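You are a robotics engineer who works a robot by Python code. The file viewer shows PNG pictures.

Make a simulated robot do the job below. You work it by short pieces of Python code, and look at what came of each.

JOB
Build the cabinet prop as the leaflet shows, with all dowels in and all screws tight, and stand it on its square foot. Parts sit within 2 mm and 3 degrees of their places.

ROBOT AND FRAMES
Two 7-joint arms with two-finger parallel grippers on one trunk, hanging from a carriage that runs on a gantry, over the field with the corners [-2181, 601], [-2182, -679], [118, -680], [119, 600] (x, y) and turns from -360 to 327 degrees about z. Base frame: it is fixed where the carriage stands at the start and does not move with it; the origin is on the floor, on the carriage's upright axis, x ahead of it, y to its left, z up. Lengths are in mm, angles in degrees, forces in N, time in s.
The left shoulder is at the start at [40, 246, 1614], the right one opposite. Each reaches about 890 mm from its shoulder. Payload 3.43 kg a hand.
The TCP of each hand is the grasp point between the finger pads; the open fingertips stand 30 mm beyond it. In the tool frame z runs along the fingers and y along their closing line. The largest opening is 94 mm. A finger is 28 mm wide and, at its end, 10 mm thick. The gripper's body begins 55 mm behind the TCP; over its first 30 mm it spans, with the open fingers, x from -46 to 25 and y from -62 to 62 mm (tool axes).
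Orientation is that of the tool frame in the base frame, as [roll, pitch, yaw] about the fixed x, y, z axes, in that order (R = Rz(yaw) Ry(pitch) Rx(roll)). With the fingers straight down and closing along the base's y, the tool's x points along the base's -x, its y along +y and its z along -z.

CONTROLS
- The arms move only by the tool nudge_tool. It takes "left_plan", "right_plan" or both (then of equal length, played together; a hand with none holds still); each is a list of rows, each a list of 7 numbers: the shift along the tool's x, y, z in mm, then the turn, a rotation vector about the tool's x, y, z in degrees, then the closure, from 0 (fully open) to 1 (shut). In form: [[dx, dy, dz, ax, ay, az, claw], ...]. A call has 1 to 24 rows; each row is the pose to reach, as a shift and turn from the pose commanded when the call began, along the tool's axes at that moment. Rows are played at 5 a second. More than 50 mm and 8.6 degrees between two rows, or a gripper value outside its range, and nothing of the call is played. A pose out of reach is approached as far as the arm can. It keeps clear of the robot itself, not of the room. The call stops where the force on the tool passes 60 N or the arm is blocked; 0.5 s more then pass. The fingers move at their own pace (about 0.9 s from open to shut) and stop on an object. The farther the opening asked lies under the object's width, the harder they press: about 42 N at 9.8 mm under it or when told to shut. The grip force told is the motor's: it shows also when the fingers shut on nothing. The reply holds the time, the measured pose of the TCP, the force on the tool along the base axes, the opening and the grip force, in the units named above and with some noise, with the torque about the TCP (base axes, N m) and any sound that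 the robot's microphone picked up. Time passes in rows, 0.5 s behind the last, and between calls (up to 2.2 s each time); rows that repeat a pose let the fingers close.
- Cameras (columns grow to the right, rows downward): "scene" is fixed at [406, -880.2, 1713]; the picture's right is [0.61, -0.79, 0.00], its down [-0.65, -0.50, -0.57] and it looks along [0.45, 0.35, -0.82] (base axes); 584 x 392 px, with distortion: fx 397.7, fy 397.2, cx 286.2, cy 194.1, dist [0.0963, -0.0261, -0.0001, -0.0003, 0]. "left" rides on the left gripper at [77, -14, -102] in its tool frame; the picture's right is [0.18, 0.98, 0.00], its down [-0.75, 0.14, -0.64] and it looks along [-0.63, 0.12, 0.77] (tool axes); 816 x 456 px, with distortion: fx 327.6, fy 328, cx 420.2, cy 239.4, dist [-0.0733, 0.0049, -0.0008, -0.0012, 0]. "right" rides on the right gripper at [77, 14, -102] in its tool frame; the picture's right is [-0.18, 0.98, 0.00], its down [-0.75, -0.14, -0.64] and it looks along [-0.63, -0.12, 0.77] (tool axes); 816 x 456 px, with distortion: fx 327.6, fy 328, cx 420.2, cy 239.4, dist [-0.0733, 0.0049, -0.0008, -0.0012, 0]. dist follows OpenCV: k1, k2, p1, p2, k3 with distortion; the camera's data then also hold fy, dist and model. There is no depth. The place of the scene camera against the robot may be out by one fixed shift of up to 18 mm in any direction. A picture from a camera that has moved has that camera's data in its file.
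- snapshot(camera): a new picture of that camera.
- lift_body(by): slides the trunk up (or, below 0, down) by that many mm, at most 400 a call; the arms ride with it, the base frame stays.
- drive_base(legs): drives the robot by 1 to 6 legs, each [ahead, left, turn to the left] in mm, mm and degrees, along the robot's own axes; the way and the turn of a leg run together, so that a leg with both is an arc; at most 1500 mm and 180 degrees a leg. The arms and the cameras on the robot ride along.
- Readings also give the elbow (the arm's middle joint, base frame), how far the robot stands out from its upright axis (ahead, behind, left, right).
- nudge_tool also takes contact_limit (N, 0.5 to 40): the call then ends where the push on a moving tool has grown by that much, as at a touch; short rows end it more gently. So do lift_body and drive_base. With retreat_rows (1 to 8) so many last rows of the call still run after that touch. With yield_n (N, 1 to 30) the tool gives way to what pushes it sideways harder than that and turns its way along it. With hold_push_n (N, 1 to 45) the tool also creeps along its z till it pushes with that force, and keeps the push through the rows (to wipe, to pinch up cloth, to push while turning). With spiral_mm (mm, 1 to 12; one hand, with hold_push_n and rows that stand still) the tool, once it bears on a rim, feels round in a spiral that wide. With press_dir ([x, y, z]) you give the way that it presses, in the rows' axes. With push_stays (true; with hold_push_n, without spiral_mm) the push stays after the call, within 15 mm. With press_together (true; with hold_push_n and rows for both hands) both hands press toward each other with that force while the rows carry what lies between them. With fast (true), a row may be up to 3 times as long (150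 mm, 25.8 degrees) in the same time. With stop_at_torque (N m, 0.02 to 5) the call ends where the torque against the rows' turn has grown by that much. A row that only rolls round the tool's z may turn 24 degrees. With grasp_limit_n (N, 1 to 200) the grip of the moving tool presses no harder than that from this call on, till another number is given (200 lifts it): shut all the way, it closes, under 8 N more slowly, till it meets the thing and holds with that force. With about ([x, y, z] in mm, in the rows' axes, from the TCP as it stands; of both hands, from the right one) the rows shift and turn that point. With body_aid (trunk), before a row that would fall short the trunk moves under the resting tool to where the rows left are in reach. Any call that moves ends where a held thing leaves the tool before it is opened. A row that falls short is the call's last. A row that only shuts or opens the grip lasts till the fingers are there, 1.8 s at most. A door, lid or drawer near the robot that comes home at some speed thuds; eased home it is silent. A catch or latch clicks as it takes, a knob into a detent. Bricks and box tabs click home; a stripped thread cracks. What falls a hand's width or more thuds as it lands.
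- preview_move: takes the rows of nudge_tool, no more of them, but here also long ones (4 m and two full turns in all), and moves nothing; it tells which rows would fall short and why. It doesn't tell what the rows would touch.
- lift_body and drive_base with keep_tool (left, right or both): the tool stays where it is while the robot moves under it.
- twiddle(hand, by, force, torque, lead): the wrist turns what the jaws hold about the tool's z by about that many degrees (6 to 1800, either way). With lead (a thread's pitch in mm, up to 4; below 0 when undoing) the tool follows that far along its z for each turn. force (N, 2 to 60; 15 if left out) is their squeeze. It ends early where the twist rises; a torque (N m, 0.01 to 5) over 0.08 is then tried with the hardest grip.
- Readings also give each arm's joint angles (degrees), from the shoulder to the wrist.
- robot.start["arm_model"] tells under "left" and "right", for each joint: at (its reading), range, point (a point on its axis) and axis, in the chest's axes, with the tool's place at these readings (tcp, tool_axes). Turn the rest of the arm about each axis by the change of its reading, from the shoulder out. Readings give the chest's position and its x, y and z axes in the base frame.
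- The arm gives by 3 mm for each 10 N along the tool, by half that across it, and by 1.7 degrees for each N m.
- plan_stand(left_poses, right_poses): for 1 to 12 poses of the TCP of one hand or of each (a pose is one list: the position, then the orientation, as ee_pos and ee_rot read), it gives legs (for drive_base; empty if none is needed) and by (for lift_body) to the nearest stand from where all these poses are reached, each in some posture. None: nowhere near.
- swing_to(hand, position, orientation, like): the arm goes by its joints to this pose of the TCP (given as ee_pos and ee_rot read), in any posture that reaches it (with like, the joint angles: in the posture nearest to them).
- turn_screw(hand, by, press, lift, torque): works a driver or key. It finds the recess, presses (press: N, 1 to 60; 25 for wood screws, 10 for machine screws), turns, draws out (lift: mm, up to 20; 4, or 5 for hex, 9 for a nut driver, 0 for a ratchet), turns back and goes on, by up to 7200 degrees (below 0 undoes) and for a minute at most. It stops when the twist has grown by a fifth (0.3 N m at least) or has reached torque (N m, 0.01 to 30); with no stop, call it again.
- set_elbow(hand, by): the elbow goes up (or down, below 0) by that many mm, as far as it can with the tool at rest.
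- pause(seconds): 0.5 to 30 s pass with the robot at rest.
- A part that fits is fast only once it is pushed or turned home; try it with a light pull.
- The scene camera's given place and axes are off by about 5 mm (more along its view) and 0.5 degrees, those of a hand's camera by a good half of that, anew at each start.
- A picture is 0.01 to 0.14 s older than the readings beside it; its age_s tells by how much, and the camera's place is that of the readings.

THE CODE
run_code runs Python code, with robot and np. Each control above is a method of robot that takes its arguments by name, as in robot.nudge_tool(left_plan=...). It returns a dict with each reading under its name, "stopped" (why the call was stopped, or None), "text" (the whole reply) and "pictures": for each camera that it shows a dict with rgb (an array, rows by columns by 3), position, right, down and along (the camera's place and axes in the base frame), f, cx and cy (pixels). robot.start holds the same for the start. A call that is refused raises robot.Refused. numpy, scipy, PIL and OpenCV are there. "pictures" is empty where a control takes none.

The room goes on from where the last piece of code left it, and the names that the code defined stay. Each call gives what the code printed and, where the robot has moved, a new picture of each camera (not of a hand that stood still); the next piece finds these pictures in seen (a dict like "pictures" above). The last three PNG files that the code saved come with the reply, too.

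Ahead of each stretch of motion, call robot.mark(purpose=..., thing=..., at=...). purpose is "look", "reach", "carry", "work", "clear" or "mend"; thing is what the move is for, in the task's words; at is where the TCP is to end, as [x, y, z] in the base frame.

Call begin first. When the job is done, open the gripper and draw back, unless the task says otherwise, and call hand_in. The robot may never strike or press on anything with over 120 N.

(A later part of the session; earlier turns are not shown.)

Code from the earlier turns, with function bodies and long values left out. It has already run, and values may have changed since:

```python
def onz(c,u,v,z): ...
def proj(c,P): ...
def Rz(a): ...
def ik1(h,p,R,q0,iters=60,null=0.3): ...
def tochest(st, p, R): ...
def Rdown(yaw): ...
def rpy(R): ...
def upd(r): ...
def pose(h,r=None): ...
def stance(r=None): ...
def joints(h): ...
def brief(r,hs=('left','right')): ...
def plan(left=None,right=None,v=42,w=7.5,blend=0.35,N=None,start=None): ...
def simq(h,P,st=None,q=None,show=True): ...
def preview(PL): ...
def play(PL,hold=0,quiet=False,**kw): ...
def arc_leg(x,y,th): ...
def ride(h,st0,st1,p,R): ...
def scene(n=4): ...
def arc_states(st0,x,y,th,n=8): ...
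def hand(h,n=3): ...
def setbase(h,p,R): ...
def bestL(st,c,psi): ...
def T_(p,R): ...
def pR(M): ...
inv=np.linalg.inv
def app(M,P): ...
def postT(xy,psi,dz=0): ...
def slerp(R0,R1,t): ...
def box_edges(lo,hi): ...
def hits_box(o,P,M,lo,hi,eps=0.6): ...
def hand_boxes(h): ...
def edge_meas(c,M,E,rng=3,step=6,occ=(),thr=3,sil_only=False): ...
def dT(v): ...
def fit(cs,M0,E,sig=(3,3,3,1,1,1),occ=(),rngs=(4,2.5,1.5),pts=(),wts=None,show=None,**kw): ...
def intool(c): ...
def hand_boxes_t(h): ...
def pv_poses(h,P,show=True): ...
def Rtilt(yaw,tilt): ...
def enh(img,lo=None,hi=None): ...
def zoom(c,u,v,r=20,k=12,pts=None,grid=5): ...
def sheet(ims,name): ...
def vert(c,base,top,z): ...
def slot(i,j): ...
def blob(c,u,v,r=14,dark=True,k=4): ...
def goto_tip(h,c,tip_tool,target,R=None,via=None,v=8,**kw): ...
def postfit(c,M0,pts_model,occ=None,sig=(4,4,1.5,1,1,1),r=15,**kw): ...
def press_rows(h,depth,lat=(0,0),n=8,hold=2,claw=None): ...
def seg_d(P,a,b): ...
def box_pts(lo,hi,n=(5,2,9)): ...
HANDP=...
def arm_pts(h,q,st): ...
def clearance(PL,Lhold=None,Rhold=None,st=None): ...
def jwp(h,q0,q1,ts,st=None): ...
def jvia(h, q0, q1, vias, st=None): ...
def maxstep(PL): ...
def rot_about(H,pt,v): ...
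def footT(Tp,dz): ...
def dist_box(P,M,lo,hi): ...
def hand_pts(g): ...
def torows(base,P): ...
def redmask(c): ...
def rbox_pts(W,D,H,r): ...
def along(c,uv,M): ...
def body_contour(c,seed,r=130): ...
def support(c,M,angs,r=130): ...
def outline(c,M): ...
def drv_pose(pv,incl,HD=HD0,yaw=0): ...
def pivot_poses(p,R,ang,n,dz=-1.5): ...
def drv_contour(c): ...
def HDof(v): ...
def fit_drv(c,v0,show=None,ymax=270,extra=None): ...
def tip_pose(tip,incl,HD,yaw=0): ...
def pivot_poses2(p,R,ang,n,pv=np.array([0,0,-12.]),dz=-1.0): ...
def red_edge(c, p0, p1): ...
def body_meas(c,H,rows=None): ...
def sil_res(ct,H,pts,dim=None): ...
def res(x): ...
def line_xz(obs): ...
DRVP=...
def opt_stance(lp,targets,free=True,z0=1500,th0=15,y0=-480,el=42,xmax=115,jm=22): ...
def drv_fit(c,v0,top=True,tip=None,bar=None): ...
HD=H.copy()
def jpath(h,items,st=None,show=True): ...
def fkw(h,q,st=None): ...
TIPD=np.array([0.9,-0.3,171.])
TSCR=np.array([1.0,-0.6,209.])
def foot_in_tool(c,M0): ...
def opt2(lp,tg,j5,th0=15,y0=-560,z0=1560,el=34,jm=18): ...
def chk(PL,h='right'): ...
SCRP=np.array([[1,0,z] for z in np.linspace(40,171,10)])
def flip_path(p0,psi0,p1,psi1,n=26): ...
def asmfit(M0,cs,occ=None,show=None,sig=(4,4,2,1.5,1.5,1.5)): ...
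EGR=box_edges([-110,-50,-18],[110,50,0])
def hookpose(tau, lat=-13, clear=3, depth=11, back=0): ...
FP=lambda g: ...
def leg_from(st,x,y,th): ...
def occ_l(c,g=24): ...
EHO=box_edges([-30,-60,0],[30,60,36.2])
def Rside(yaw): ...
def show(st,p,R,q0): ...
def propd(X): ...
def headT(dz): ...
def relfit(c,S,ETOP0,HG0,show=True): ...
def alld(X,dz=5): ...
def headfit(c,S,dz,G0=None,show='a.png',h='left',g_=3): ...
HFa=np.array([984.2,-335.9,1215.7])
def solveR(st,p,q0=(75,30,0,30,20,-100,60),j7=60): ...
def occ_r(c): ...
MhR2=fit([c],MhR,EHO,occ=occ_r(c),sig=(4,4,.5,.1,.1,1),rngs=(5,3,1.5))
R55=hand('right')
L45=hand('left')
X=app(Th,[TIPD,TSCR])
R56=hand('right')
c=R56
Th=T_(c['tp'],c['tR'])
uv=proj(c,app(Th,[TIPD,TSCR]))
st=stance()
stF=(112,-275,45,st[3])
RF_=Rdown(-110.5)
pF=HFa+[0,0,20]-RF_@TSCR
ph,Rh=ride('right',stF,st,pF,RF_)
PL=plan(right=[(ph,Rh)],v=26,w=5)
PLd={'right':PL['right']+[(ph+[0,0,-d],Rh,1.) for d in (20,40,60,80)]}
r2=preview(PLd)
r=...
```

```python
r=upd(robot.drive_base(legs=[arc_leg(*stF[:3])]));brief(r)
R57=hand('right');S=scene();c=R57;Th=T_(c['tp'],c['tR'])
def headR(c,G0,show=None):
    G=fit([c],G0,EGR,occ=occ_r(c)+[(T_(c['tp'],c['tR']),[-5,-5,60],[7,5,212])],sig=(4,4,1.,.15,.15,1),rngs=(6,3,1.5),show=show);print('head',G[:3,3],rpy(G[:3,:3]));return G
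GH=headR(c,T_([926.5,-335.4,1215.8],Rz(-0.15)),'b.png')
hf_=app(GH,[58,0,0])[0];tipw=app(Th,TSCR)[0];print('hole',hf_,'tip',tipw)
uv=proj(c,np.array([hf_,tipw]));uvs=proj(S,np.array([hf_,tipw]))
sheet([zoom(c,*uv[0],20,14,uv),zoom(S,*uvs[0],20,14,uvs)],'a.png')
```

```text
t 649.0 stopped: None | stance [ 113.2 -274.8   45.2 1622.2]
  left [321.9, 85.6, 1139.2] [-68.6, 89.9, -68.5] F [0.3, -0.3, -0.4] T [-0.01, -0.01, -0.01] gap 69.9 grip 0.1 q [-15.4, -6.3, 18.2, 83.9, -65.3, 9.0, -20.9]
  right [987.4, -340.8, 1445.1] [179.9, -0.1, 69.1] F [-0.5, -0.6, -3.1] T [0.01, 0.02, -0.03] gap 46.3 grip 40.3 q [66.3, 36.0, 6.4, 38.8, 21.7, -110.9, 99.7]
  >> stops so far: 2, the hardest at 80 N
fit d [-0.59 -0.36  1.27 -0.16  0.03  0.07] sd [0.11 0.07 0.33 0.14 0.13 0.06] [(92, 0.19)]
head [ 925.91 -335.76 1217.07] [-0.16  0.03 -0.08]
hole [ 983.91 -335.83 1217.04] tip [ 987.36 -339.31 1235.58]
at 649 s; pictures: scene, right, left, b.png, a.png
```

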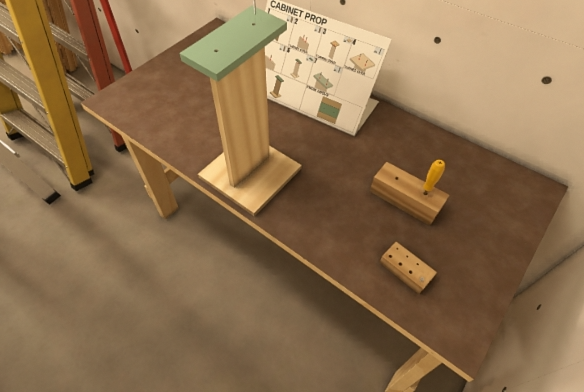

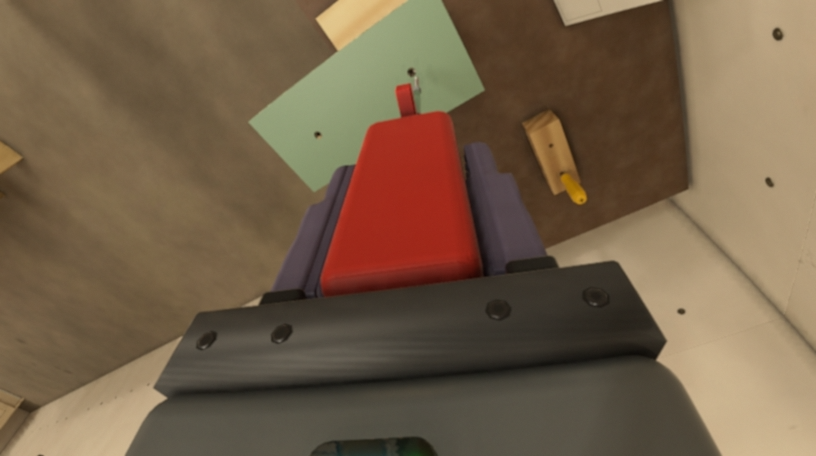

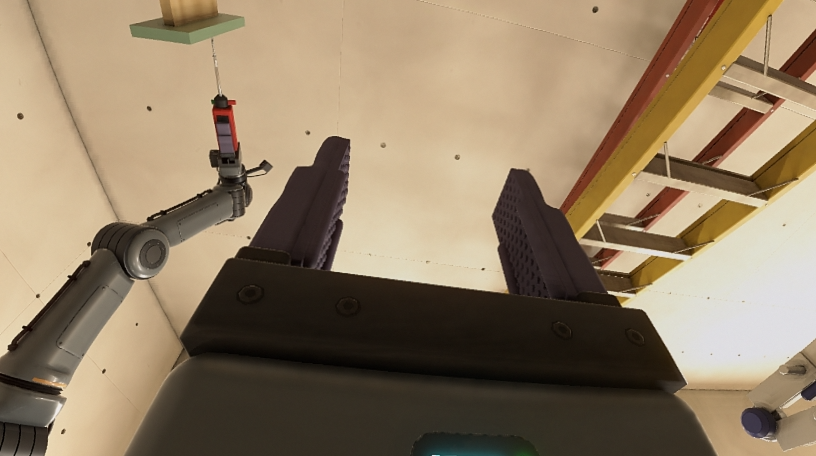

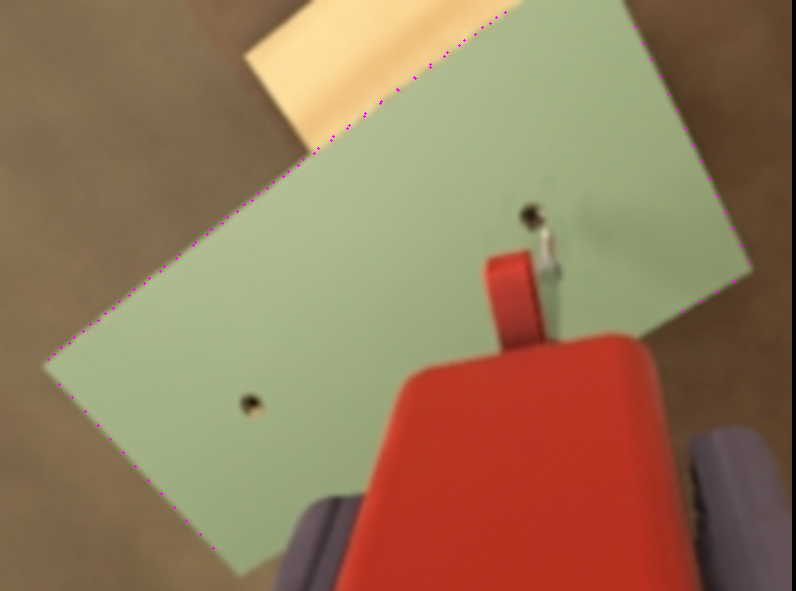

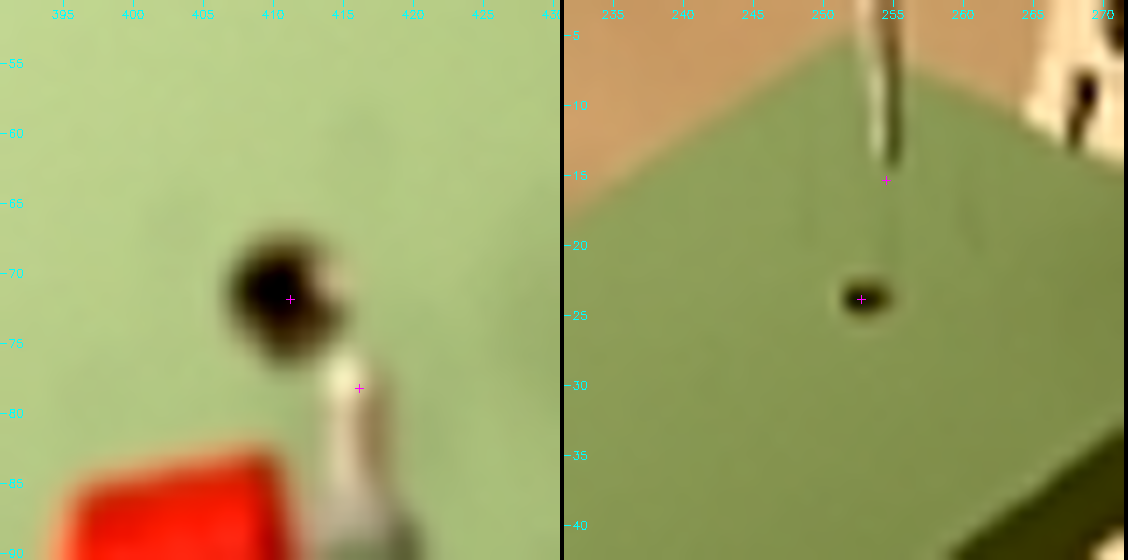

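```python
r=goto_tip('right',R57,TSCR,hf_+[0,0,2.5],R=Rdown(-110.9),via=np.array([0,0,7.]),v=6,hold=1)
R58=hand('right');S=scene();c=R58;Th=T_(c['tp'],c['tR']);GH=headR(c,GH)
hf_=app(GH,[58,0,0])[0];tipw=app(Th,TSCR)[0];print('hole',hf_,'tip',tipw)
uv=proj(c,np.array([hf_,tipw]));uvs=proj(S,np.array([hf_,tipw]))
sheet([zoom(c,*uv[0],20,14,uv),zoom(S,*uvs[0],20,14,uvs)],'a.png')
```

```text
t 650.3 stopped: None | stance [ 113.2 -274.4   45.2 1622.2]
  right [984.7, -336.5, 1428.5] [179.9, 0.0, 69.1] F [-0.3, 0.3, -3.4] T [0.0, 0.01, 0.04] gap 46.3 grip 40.4 q [63.7, 35.3, 7.4, 40.7, 22.9, -110.6, 99.1]
  >> right joints allow a turn about the tool's z of: [100.0, -110.0]
  >> stops so far: 2, the hardest at 80 N
fit d [ 1.14  0.46  0.41 -0.19  0.01 -0.04] sd [0.1  0.07 0.31 0.14 0.13 0.06] [(96, 0.23)]
head [ 927.05 -335.29 1217.48] [-0.35  0.04 -0.12]
hole [ 985.05 -335.41 1217.44] tip [ 985.01 -335.45 1220.24]
at 650 s; pictures: scene, right, left, a.png
```

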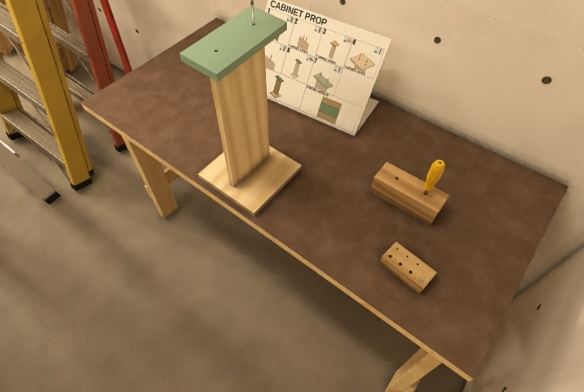

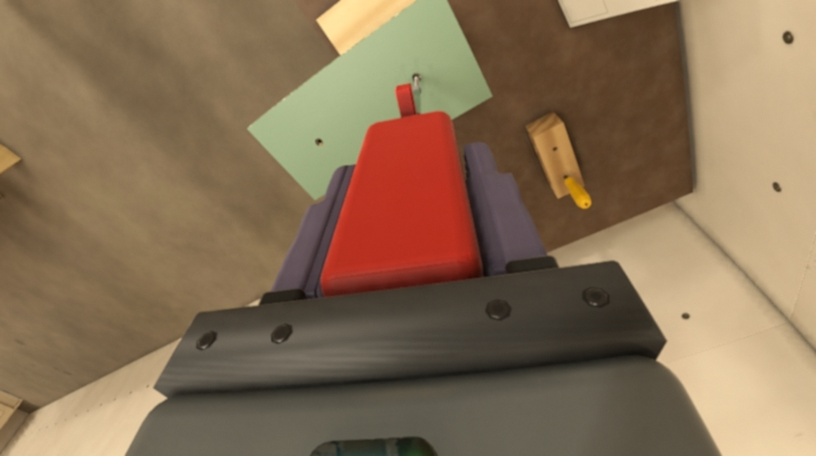

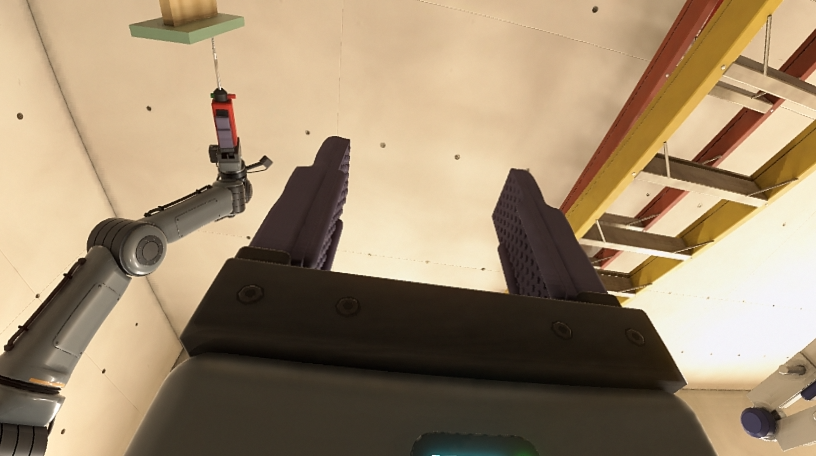

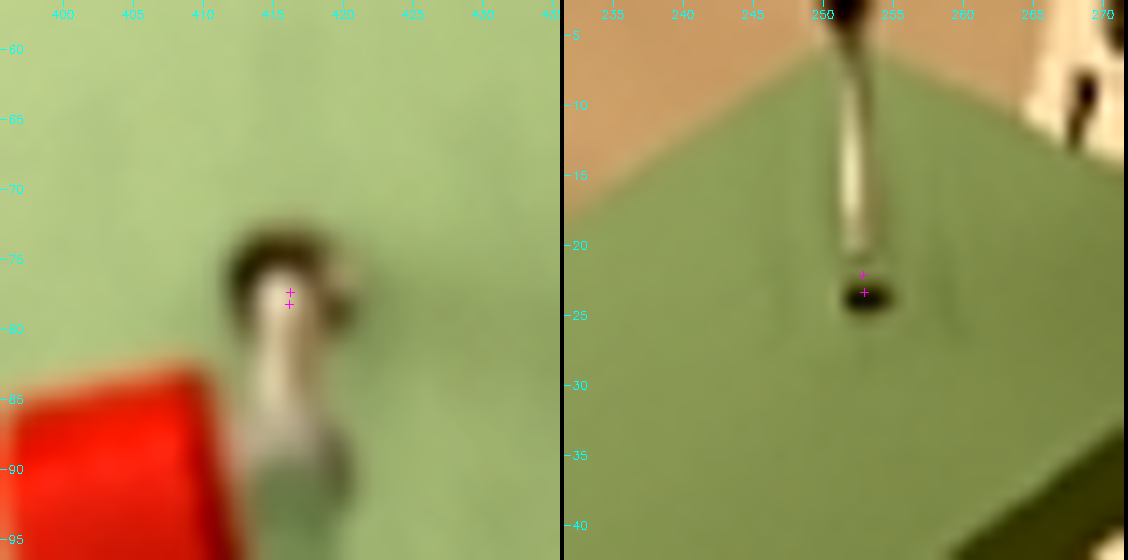

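```python
robot.mark(purpose='work',thing='third screw, into the green head',at=[984.7,-336.5,1384.5])
r=upd(robot.turn_screw(hand='right',by=7200,press=34,lift=12));print('\n'.join(l for l in r['text'].split('\n') if not l.startswith('left')))
R59=hand('right');S=scene();c=R59;Th=T_(c['tp'],c['tR']);GH2=headR(c,GH)
print('hole',app(GH2,[58,0,0]),'bit tip',app(Th,TIPD))
```

```text
time_s: 678.1
right_ee_pos: [980.7, -335.4, 1384.7]
right_ee_rot: [178.8, 0.4, 71.1]
right_contact_force: [0.7, -0.2, -3.1]
right_ft_torque: [-0.04, -0.12, 0.04]
right_finger_gap: 46.3
right_grip_force: 39.8
right_joint angles: [58.5, 33.6, 9.8, 42.2, 25.3, -106.8, 95.8]
right_elbow: [632.0, -378.9, 1503.4]
trunk travel left (down, up): [-774.0, 7.0]
robot x, y, heading: [116.5, -276.0, 45.2]
stands out: [671.0, 98.0, 357.0, 709.0]
chest position: [113.2, -274.4, 1622.2]
chest axes: [[0.7071, 0.7071, -0.0002], [-0.7071, 0.7071, 0.0001], [0.0002, 0.0, 1.0]]
heard: click
stops so far: 2, the hardest at 80 N
turned: 0.0
stopped: the twist has grown
fit d [-0.85 -0.12  0.25 -0.23 -0.05  0.12] sd [0.08 0.08 0.25 0.14 0.12 0.06] [(106, 0.38)]
head [ 926.19 -335.41 1217.73] [-0.59 -0.01  0.  ]
hole [[ 984.19 -335.41 1217.74]] bit tip [[ 983.78 -336.99 1213.76]]
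at 678 s; pictures: scene, right, left
```

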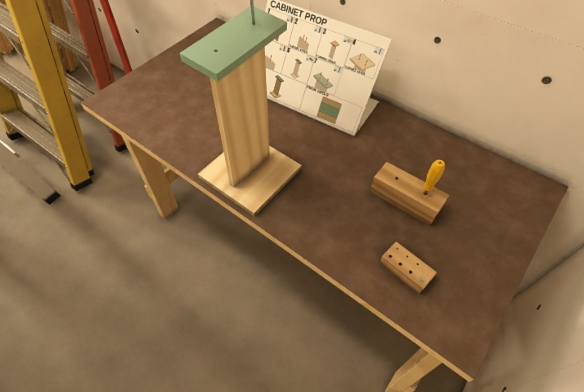

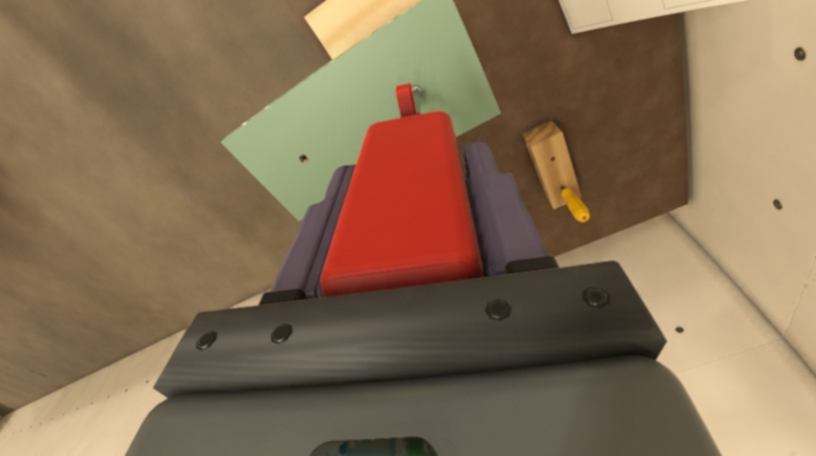

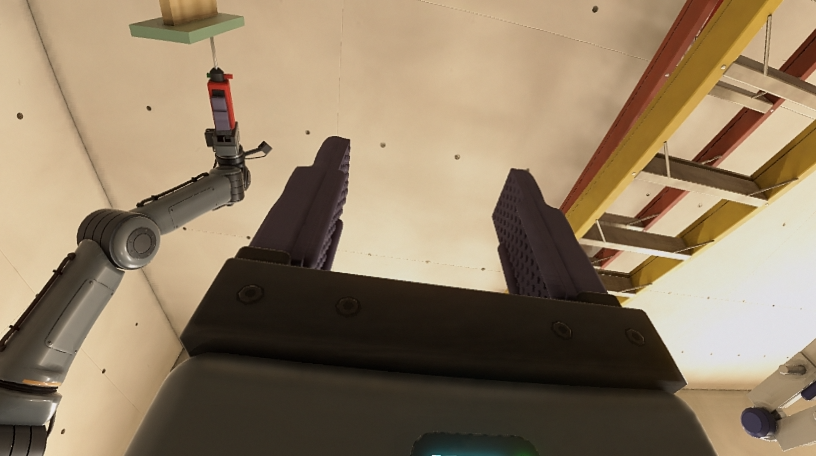

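```python
SCb=app(MhR2,[-15,-44.8,45.6])[0];SCb[2]=805.4;print(SCb)
st=stance();stB2=(85,-673,44,st[3]);RP=Rdown(-50);DZ=300
phB=SCb+[0,0,28]-RP@TIPD
ph,Rh=ride('right',stB2,st,phB+[0,0,DZ],RP);print(ph,rpy(Rh))
setbase('right',R59['tp'],R59['tR']);p0,R0_=pose('right')
W=[(p0+[0,0,32],R0_),(np.array([968,-430,1415.]),Rdown(-88)),(ph,Rh)]
PL=plan(right=W,v=26,w=6.5);maxstep(PL);r=preview(PL);simq('right',PL['right'])
cl=[int(alld(app(T_(p,R),np.vstack([SCRP,app(HD,DRVP),HANDP])),0)) for p,R,c in PL['right']];print(cl,[(a[0]-p0).round().tolist() for a in PL['right'][:4]])
```

```text
[ 914.58 -899.07  805.4 ]
[ 948.15 -483.53 1304.4 ] [180.    0.  131.2]
{'right': (np.float64(24.7), np.float64(6.2), 13)}
preview: every row is in reach
right rows 13 err 0.0 min margins [103.  57. 107.  40.  57.   1.  77.] end q [  37.   36.   40.   56.   -6. -106.   48.]
[0, 18, 24, 24, 31, 42, 52, 62, 70, 75, 72, 73, 74] [[0.0, 0.0, 7.0], [-0.0, -2.0, 25.0], [-3.0, -25.0, 31.0], [-7.0, -49.0, 31.0]]
at 678 s; pictures: scene
```

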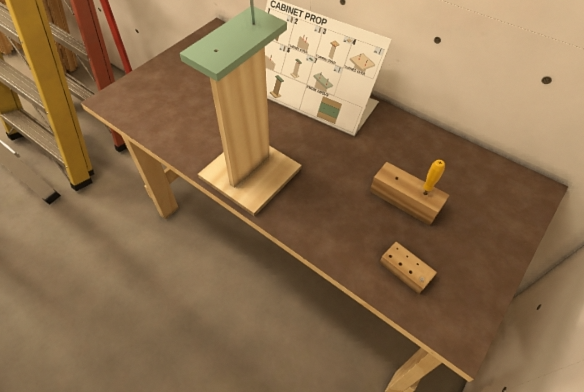

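```python
robot.mark(purpose='reach',thing='fourth screw (with the driver)',at=[914.5,-899,981])
r=play(PL);R60=hand('right');Sx=scene()
if not r['stopped']:
    r=upd(robot.drive_base(legs=[arc_leg(*stB2[:3])]));brief(r,('right',))
if not r['stopped']:
    r=upd(robot.lift_body(by=float(phB[2]-pose('right')[0][2])));brief(r,('right',))
R61=hand('right');S=scene();c=R61
MhR=fit([c],MhR2,EHO,occ=occ_r(c),sig=(4,4,.7,.2,.2,2),rngs=(6,3,1.5));print(MhR[:3,3],rpy(MhR[:3,:3]))
hd_=app(MhR,[-15,-44.8,45.6])[0];print('screw',hd_,'tip',app(T_(c['tp'],c['tR']),TIPD))
uv=proj(c,hd_[None]);uvs=proj(Sx,app(GH2,[[58,0,0]]));uv2=proj(R60,app(GH2,[[58,0,0]]));print(uv2)
sheet([zoom(c,*uv[0],22,10,uv),zoom(Sx,*uvs[0],14,14)]+([zoom(R60,*uv2[0],16,12)] if 16<uv2[0,1]<440 and 16<uv2[0,0]<800 else []),'a.png')
```

```text
t 681.2 stopped: None | stance [ 113.2 -274.4   45.2 1622.2]
  right [946.2, -482.8, 1303.5] [-180.0, 0.1, 131.1] F [-1.3, 0.6, -3.1] T [-0.02, 0.01, 0.03] gap 46.3 grip 40.4 q [36.6, 36.1, 37.9, 56.2, 1.1, -105.7, 42.4]
  >> right joints allow a turn about the tool's z of: [200.0, -40.0]
  >> stops so far: 2, the hardest at 80 N
t 683.9 stopped: None | stance [  84.3 -672.7   43.7 1622.2]
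  right [912.2, -899.0, 1303.9] [-179.9, -0.1, 129.8] F [0.2, -0.2, -2.9] T [0.02, -0.02, 0.01] gap 46.3 grip 40.4 q [36.5, 36.0, 38.0, 56.4, 1.2, -105.8, 42.5]
  >> stops so far: 2, the hardest at 80 N
t 688.1 stopped: None | stance [  82.4 -674.2   43.7 1324.9]
  right [913.0, -899.1, 1004.0] [180.0, -0.1, 129.8] F [0.2, -0.2, -3.7] T [-0.03, 0.03, 0.01] gap 46.3 grip 40.1 q [36.5, 35.9, 39.1, 56.2, -2.3, -105.5, 45.2]
  >> stops so far: 2, the hardest at 80 N
fit d [-0.22  0.33 -0.6   0.01 -0.14  0.09] sd [0.14 1.37 0.53 0.2  0.16 0.15] [(48, 0.04)]
[ 934.45 -856.01  760.54] [-0.06 -0.1  -6.57]
screw [ 914.35 -898.74  806.16] tip [[ 912.45 -899.15  833.5 ]]
[[662.39 -98.5 ]]
at 688 s; pictures: scene, right, left, a.png
```

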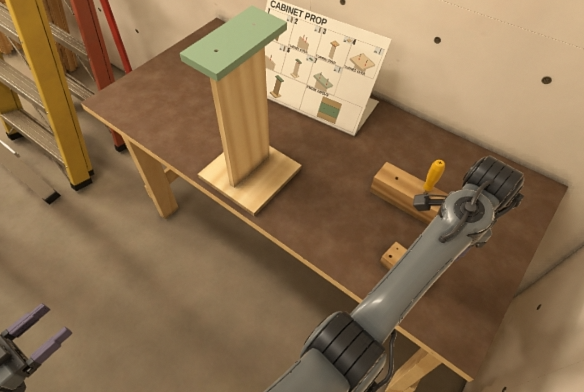

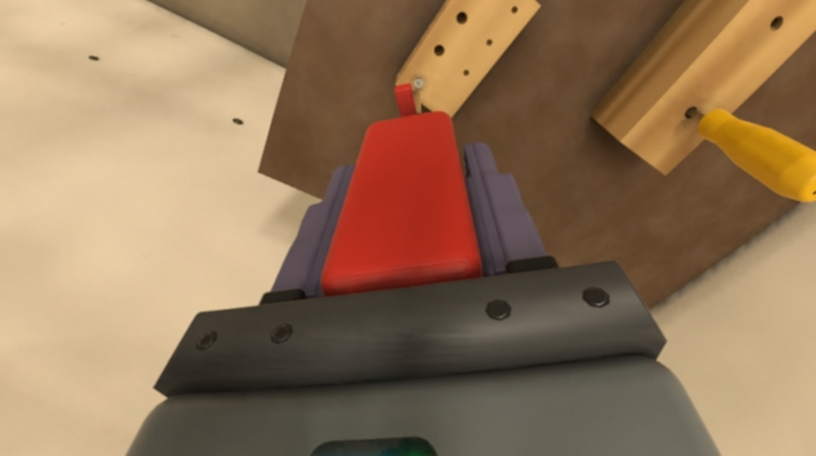

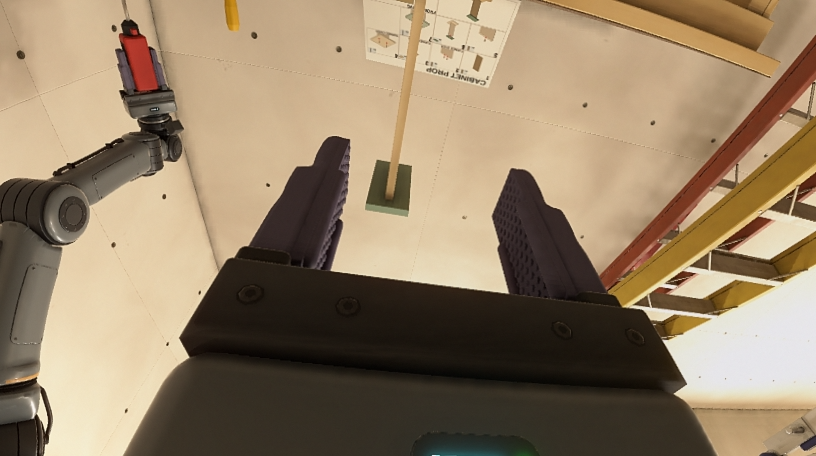

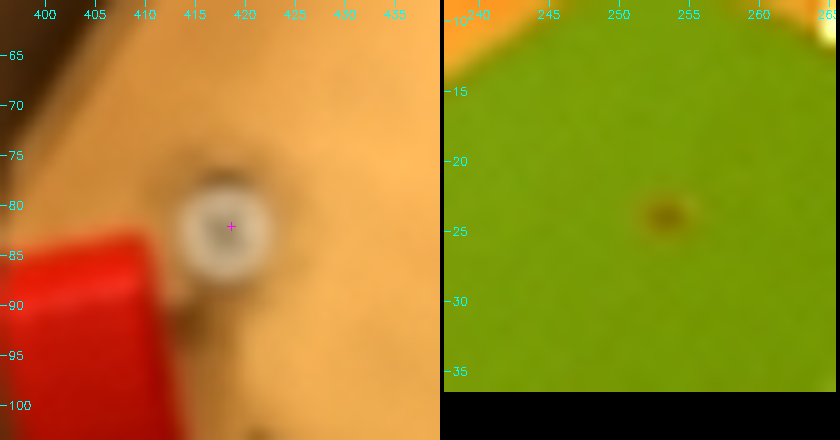

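```python
hd4=onz(R61,418.0,82.6,805.6);print(hd4)
r=goto_tip('right',R61,TIPD,hd4+[0,0,5],R=RP,via=np.array([0,0,8.]),v=8,hold=1)
R62=hand('right');c=R62;Th=T_(c['tp'],c['tR'])
Mh_=fit([c],MhR,EHO,occ=occ_r(c),sig=(3,1,.5,.1,.1,1),rngs=(5,3,1.5));hd_=app(Mh_@inv(MhR),hd4)[0];tipw=app(Th,TIPD)[0];print('head',hd_,'tip',tipw)
uv=proj(c,np.array([hd_,tipw]));sheet([zoom(c,*uv[0],22,12,uv)],'a.png')
if np.linalg.norm((hd_-tipw)[:2])<1.6 and 2.5<tipw[2]-hd_[2]<9:
    robot.mark(purpose='work',thing='fourth screw onto the bit',at=[914.3,-899.5,992])
    r=upd(robot.turn_screw(hand='right',by=360,press=6,lift=20));print('\n'.join(l for l in r['text'].split('\n') if not l.startswith('left')))
    R63=hand('right');c=R63;Th=T_(c['tp'],c['tR']);uv=proj(c,app(Th,[TIPD,TSCR]));sheet([zoom(c,*uv[0],22,12,uv)],'b.png')
```

```text
[ 914.12 -899.46  805.6 ]
t 689.3 stopped: None | stance [  82.4 -674.2   43.7 1324.8]
  right [914.3, -898.8, 981.5] [180.0, -0.1, 129.8] F [-0.2, 0.3, -3.3] T [0.01, 0.0, 0.01] gap 46.3 grip 39.9 q [36.0, 35.6, 39.2, 53.5, -2.0, -102.3, 45.0]
  >> right joints allow a turn about the tool's z of: [190.0, -50.0]
  >> stops so far: 2, the hardest at 80 N
fit d [-0.24 -0.   -0.38 -0.   -0.03 -0.03] sd [0.11 1.   0.4  0.1  0.09 0.13] [(49, 0.06)]
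head [ 913.84 -899.42  805.21] tip [ 913.36 -899.17  810.23]
time_s: 713.0
right_ee_pos: [909.2, -897.1, 993.2]
right_ee_rot: [-180.0, 0.3, 129.7]
right_contact_force: [1.0, -0.5, -3.2]
right_mean force: [-0.06, 0.0, -3.22]
right_ft_torque: [-0.01, 0.02, -0.01]
right_finger_gap: 46.3
right_grip_force: 40.7
right_joint angles: [35.5, 35.1, 39.2, 56.5, -1.3, -104.5, 44.7]
right_elbow: [555.8, -856.2, 1123.9]
trunk travel left (down, up): [-478.0, 303.0]
robot x, y, heading: [84.5, -672.8, 43.7]
stands out: [496.0, 98.0, 357.0, 787.0]
chest position: [82.4, -674.3, 1324.8]
chest axes: [[0.722, 0.6919, -0.0002], [-0.6919, 0.722, 0.0002], [0.0003, -0.0001, 1.0]]
stops so far: 2, the hardest at 80 N
turned: 0.0
at 713 s; pictures: scene, right, a.png, b.png
```

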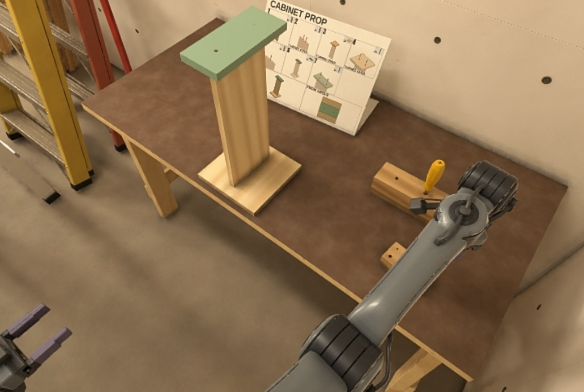

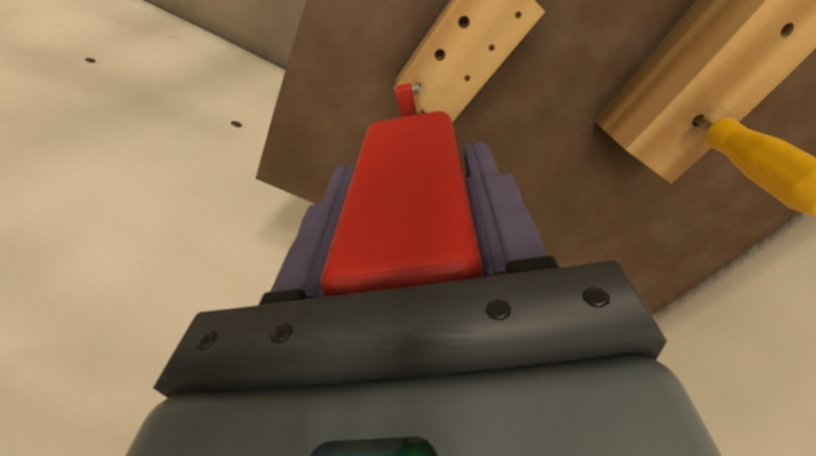

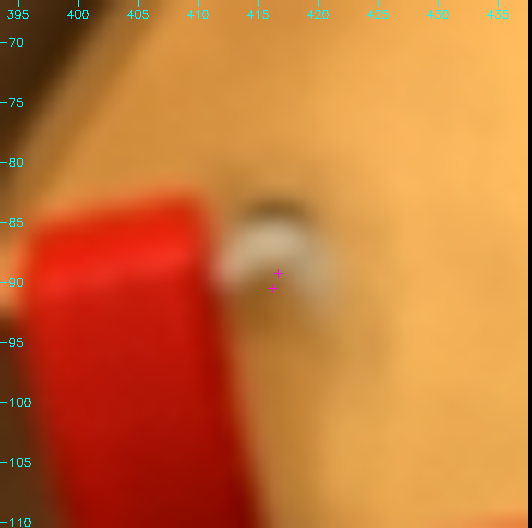

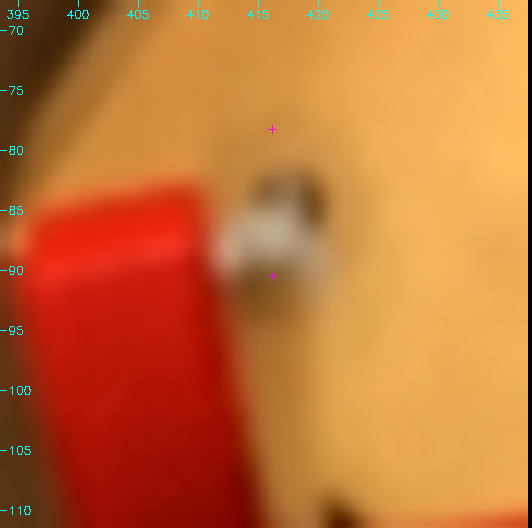

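```python
c=R63;Th=T_(c['tp'],c['tR'])
b=[blob(c,*uv_,8)[0] for uv_ in ((463,22),(439,54),(491,47),(467,78))];print(b)
Mh_=fit([c],MhR,EHO,occ=occ_r(c),sig=(4,4,.3,.1,.1,2),rngs=(6,3,1.5),pts=[(c,[-15,15.2,36.2],b[0]),(c,[-15,-14.8,36.2],b[1]),(c,[15,15.2,36.2],b[2]),(c,[15,-14.8,36.2],b[3])]);print(Mh_[:3,3],rpy(Mh_[:3,:3]))
ho=app(Mh_,[-15,-44.8,36.2])[0];print('hole',ho,'bit tip',app(Th,TIPD),'axis at hole level',app(Th,[1,-.5,197]))
uv=proj(c,np.array([ho,app(Th,TIPD)[0],ho+[0,0,9.4]]));sheet([zoom(c,*uv[1],14,20,uv),zoom(R55,416,90,14,20)],'a.png')
```

```text
[array([463.39,  21.38]), array([439.37,  54.14]), array([491.15,  47.23]), array([466.73,  77.68])]
fit d [-1.46 -0.44 -0.07  0.   -0.06 -1.15] sd [0.09 0.13 0.27 0.1  0.09 0.12] [(50, 0.05)]
[ 932.95 -856.28  760.47] [-0.05 -0.16 -7.72]
hole [ 911.97 -898.61  796.67] bit tip [[ 909.71 -897.04  823.01]] axis at hole level [[ 909.55 -897.2   797.01]]
at 713 s; pictures: a.png
```

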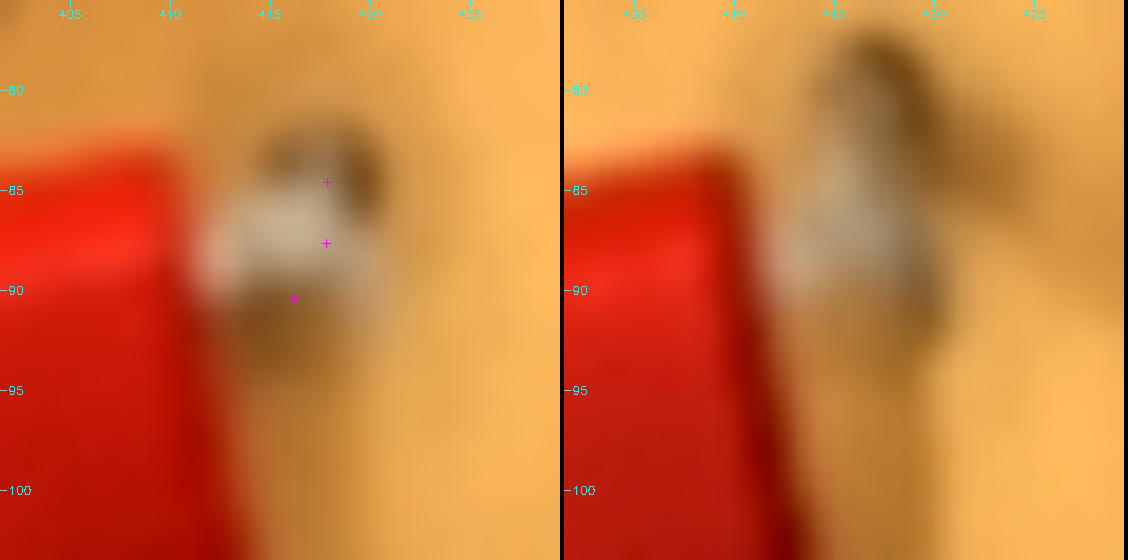

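```python
setbase('right',R63['tp'],R63['tR']);p0,R0_=pose('right')
robot.mark(purpose='carry',thing='fourth screw to the near hole of the green head',at=[868,-336,1428])
r=play(plan(right=[(p0+[2.3,-1.3,3],R0_),(p0+[2.3,-1.3,30],R0_)],v=5))
R64=hand('right');c=R64;Th=T_(c['tp'],c['tR']);uv=proj(c,app(Th,[TIPD,TSCR]));sheet([zoom(c,*uv[0],22,12,uv)],'a.png')
```

```text
t 715.1 stopped: None | stance [  82.4 -674.3   43.7 1324.8]
  right [911.7, -899.8, 1023.7] [-180.0, 0.2, 129.7] F [0.5, 0.0, -3.6] T [0.0, -0.02, 0.01] gap 46.3 grip 40.0 q [37.3, 36.4, 38.2, 57.8, -1.3, -107.9, 44.5]
  >> right joints allow a turn about the tool's z of: [200.0, -30.0]
  >> stops so far: 2, the hardest at 80 N
at 715 s; pictures: scene, right, a.png
```

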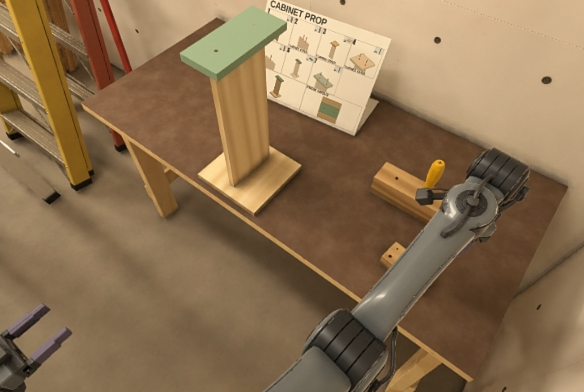

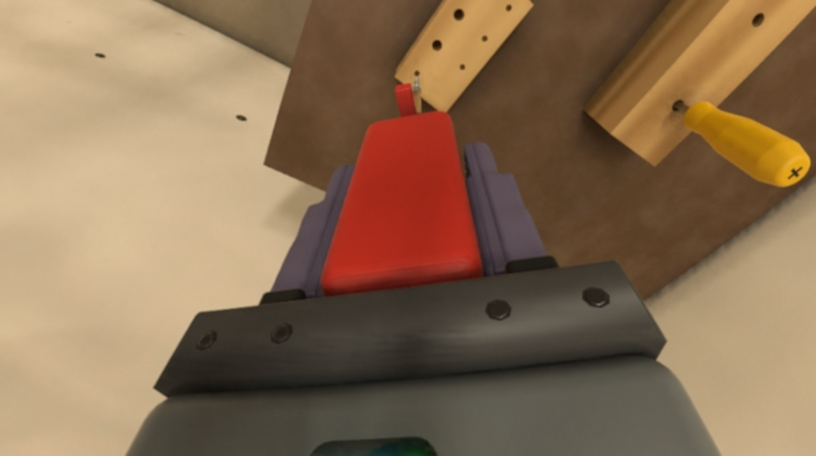

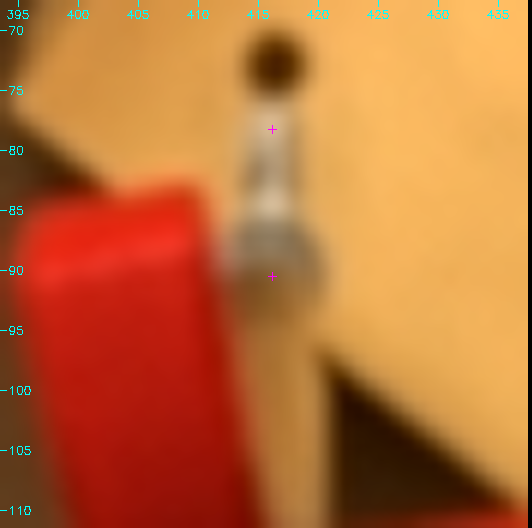

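```python
st=stance();HNe=app(GH2,[-58,0,0])[0];HNe[2]=1216.5;print(HNe)
stN2=(-3,-255,45,1622.);RN=Rdown(-92)
pN=HNe+[0,0,20]-RN@TSCR
ph,Rh=ride('right',stN2,st,pN,RN);print(ph,rpy(Rh))
setbase('right',R64['tp'],R64['tR'])
PL=plan(right=[(ph,Rh)],v=24,w=5);simq('right',PL['right'])
r2=preview({'right':PL['right']+[(ph+[0,0,-d],Rh,1.) for d in (20,40,60,80)]})
if 'every row is in reach' in r2['text']:
    r=play(PL)
    r=upd(robot.lift_body(by=float(pN[2]-pose('right')[0][2])));brief(r,('right',))
    p,R=pose('right');tipz=(p+R@TSCR)[2];print('tip z',tipz)
    if tipz>1229 and not r['stopped']:
        r=upd(robot.drive_base(legs=[arc_leg(*stN2[:3])]));brief(r,('right',))
        R65=hand('right');S=scene();c=R65;Th=T_(c['tp'],c['tR']);GH=headR(c,T_(GH2[:3,3],Rz(-0.1)))
        hn_=app(GH,[-58,0,0])[0];tipw=app(Th,TSCR)[0];print('hole',hn_,'tip',tipw)
        uv=proj(c,np.array([hn_,tipw]));uvs=proj(S,np.array([hn_,tipw]))
        sheet([zoom(c,*uv[0],20,14,uv),zoom(S,*uvs[0],20,14,uvs)],'a.png')
```

```text
[ 868.19 -335.42 1216.5 ]
[ 952.09 -775.49 1148.3 ] [180.    0.   86.7]
right rows 11 err 0.0 min margins [104.  60. 110.  41.  70.   2.  86.] end q [  63.   37.   11.   43.   14. -112.   86.]
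preview: every row is in reach
t 717.7 stopped: None | stance [  82.6 -674.2   43.7 1324.8]
  right [951.1, -775.8, 1146.8] [-179.9, -0.1, 86.7] F [0.0, 0.7, -2.9] T [0.01, 0.03, -0.02] gap 46.3 grip 40.3 q [62.5, 37.1, 10.1, 44.0, 17.6, -113.1, 83.0]
  >> right joints allow a turn about the tool's z of: [120.0, -80.0]
  >> stops so far: 2, the hardest at 80 N
t 721.9 stopped: None | stance [  84.4 -673.6   43.7 1621.1]
  right [950.1, -775.4, 1445.6] [180.0, -0.1, 86.8] F [0.6, 0.3, -2.3] T [0.02, 0.02, -0.02] gap 46.3 grip 40.5 q [62.5, 37.2, 9.9, 44.1, 18.2, -113.4, 82.4]
  >> stops so far: 2, the hardest at 80 N
tip z 1236.6020636534886
t 724.7 stopped: None | stance [  -2.4 -255.7   44.9 1622.9]
  right [868.0, -338.8, 1447.4] [-180.0, -0.2, 88.1] F [0.3, -1.0, -3.8] T [0.0, 0.01, 0.0] gap 46.3 grip 40.6 q [62.7, 37.2, 9.8, 43.9, 18.2, -113.3, 82.5]
  >> stops so far: 2, the hardest at 80 N
fit d [ 0.21  0.51  0.34 -0.09  0.01 -0.02] sd [0.15 0.12 0.34 0.15 0.15 0.08] [(62, 0.15)]
head [ 926.41 -334.9  1218.07] [-0.09  0.01 -0.12]
hole [ 868.41 -334.78 1218.08] tip [ 867.15 -337.54 1237.85]
at 725 s; pictures: scene, right, left, a.png
```

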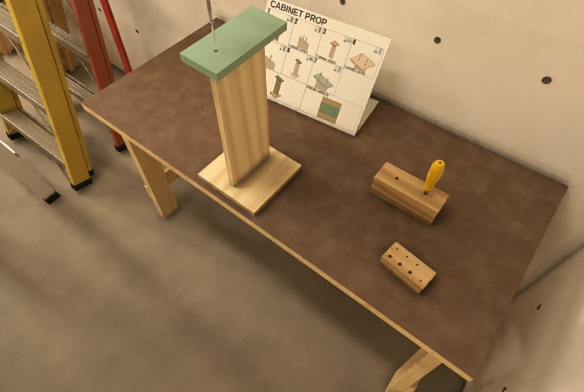

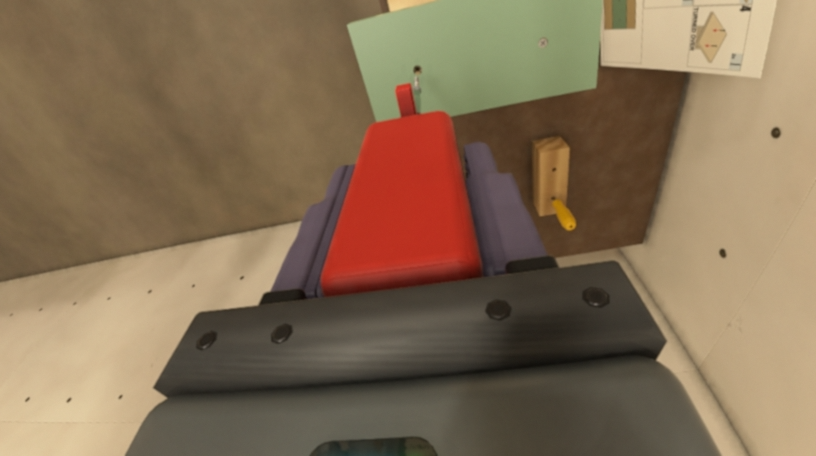

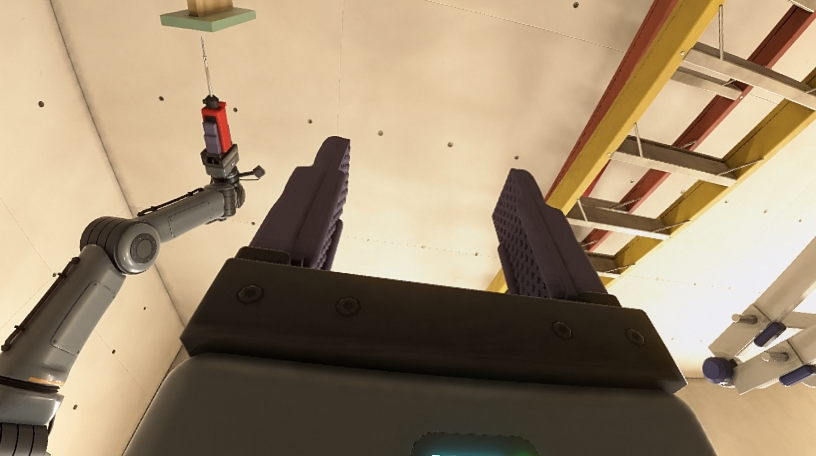

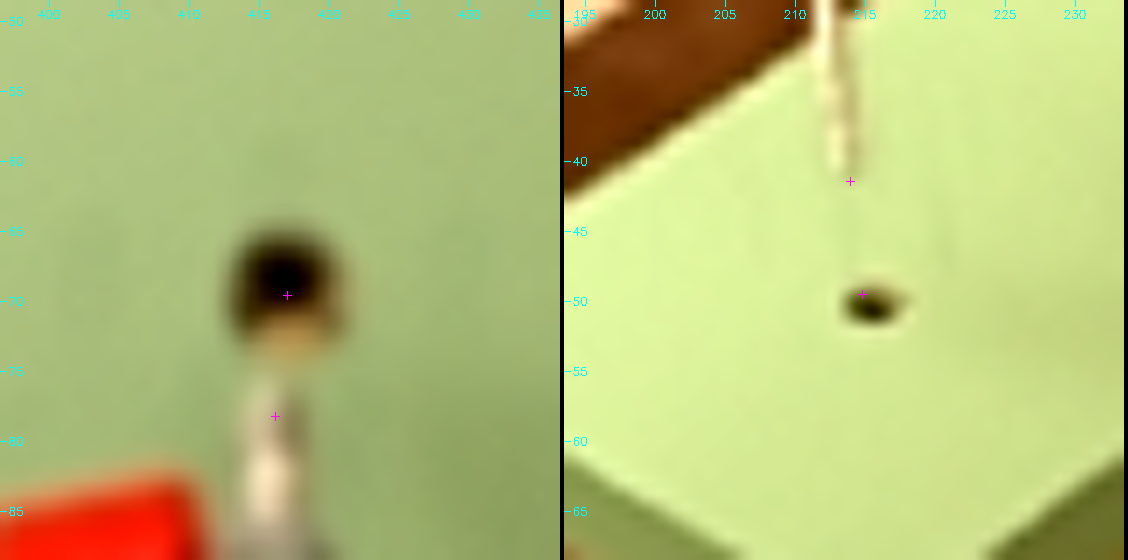

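```python
hn_=onz(R65,417,69.8,1216.8);print(hn_)
r=goto_tip('right',R65,TSCR,hn_+[0,0,3],R=RN,via=np.array([0,0,7.]),v=6,hold=1)
R66=hand('right');S=scene();c=R66;Th=T_(c['tp'],c['tR']);GH=headR(c,T_(GH[:3,3]-[0,0,1],Rz(-0.1)))
hn_=app(GH,[-58,0,0])[0];tipw=app(Th,TSCR)[0];print('hole',hn_,'tip',tipw)
uv=proj(c,np.array([hn_,tipw]));uvs=proj(S,np.array([hn_,tipw]))
sheet([zoom(c,*uv[0],20,14,uv),zoom(S,*uvs[0],20,14,uvs)],'a.png')
```

```text
[ 868.27 -335.27 1216.8 ]
t 726.4 stopped: None | stance [  -2.5 -255.3   44.9 1622.9]
  right [867.5, -336.5, 1428.0] [179.9, -0.2, 88.1] F [0.4, 0.6, -3.8] T [0.0, 0.0, -0.02] gap 46.3 grip 40.1 q [61.5, 36.5, 10.8, 43.2, 18.7, -111.4, 82.2]
  >> right joints allow a turn about the tool's z of: [120.0, -80.0]
  >> stops so far: 2, the hardest at 80 N
fit d [ 0.1  -0.81  0.38 -0.05 -0.01  0.04] sd [0.14 0.1  0.26 0.14 0.14 0.07] [(65, 0.07)]
head [ 926.5  -335.71 1217.45] [-0.05 -0.01 -0.06]
hole [ 868.5  -335.65 1217.44] tip [ 868.26 -335.48 1219.57]
at 726 s; pictures: scene, right, a.png
```

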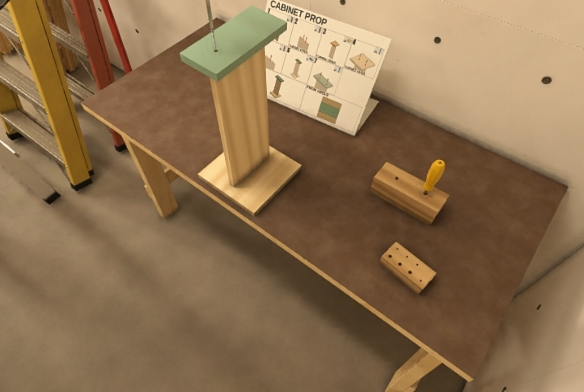

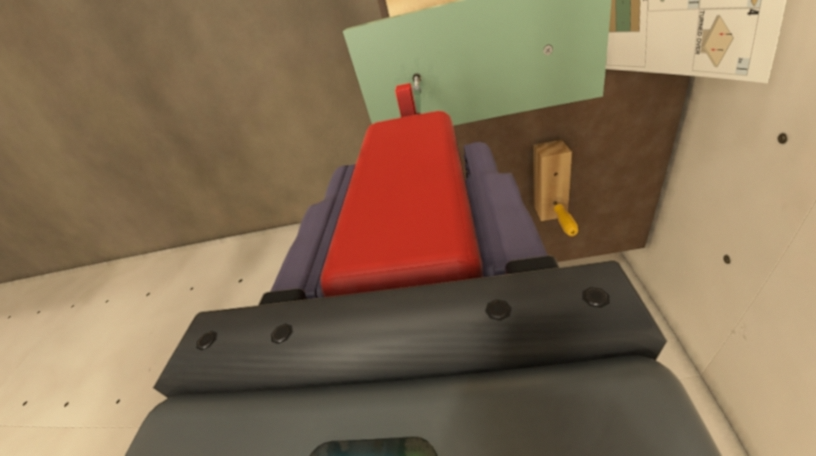

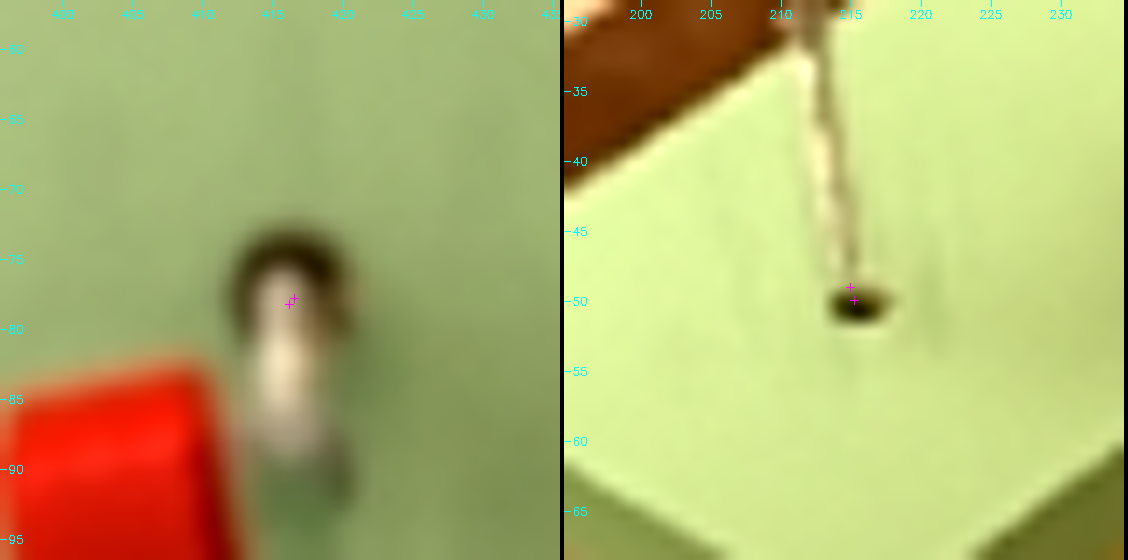

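```python
robot.mark(purpose='work',thing='fourth screw, into the green head',at=[867.5,-336.5,1384.5])
r=upd(robot.turn_screw(hand='right',by=7200,press=34,lift=12));print('\n'.join(l for l in r['text'].split('\n') if not l.startswith('left')))
R67=hand('right');S=scene();c=R67;Th=T_(c['tp'],c['tR']);GH3=headR(c,GH)
print('hole',app(GH3,[-58,0,0]),'bit tip',app(Th,TIPD))
```

```text
time_s: 753.2
right_ee_pos: [869.7, -337.3, 1385.4]
right_ee_rot: [179.9, 0.1, 89.9]
right_contact_force: [1.2, 0.0, -4.1]
right_ft_torque: [0.07, -0.18, 0.01]
right_finger_gap: 46.3
right_grip_force: 40.7
right_joint angles: [58.2, 35.1, 13.3, 41.8, 19.7, -107.0, 79.4]
right_elbow: [515.3, -370.2, 1502.8]
trunk travel left (down, up): [-775.0, 6.0]
robot x, y, heading: [0.0, -258.3, 44.9]
stands out: [648.0, 98.0, 357.0, 727.0]
chest position: [-2.4, -255.3, 1622.9]
chest axes: [[0.706, 0.7082, -0.0002], [-0.7082, 0.706, 0.0002], [0.0003, 0.0, 1.0]]
heard: click
stops so far: 2, the hardest at 80 N
turned: 0.0
stopped: the twist has grown
fit d [-0.06 -0.23 -0.7  -0.04  0.01 -0.06] sd [0.13 0.09 0.21 0.14 0.15 0.06] [(70, 0.09)]
head [ 926.45 -335.94 1216.75] [-0.09  0.   -0.12]
hole [[ 868.45 -335.82 1216.75]] bit tip [[ 868.83 -336.88 1214.21]]
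at 753 s; pictures: scene, right, left
```

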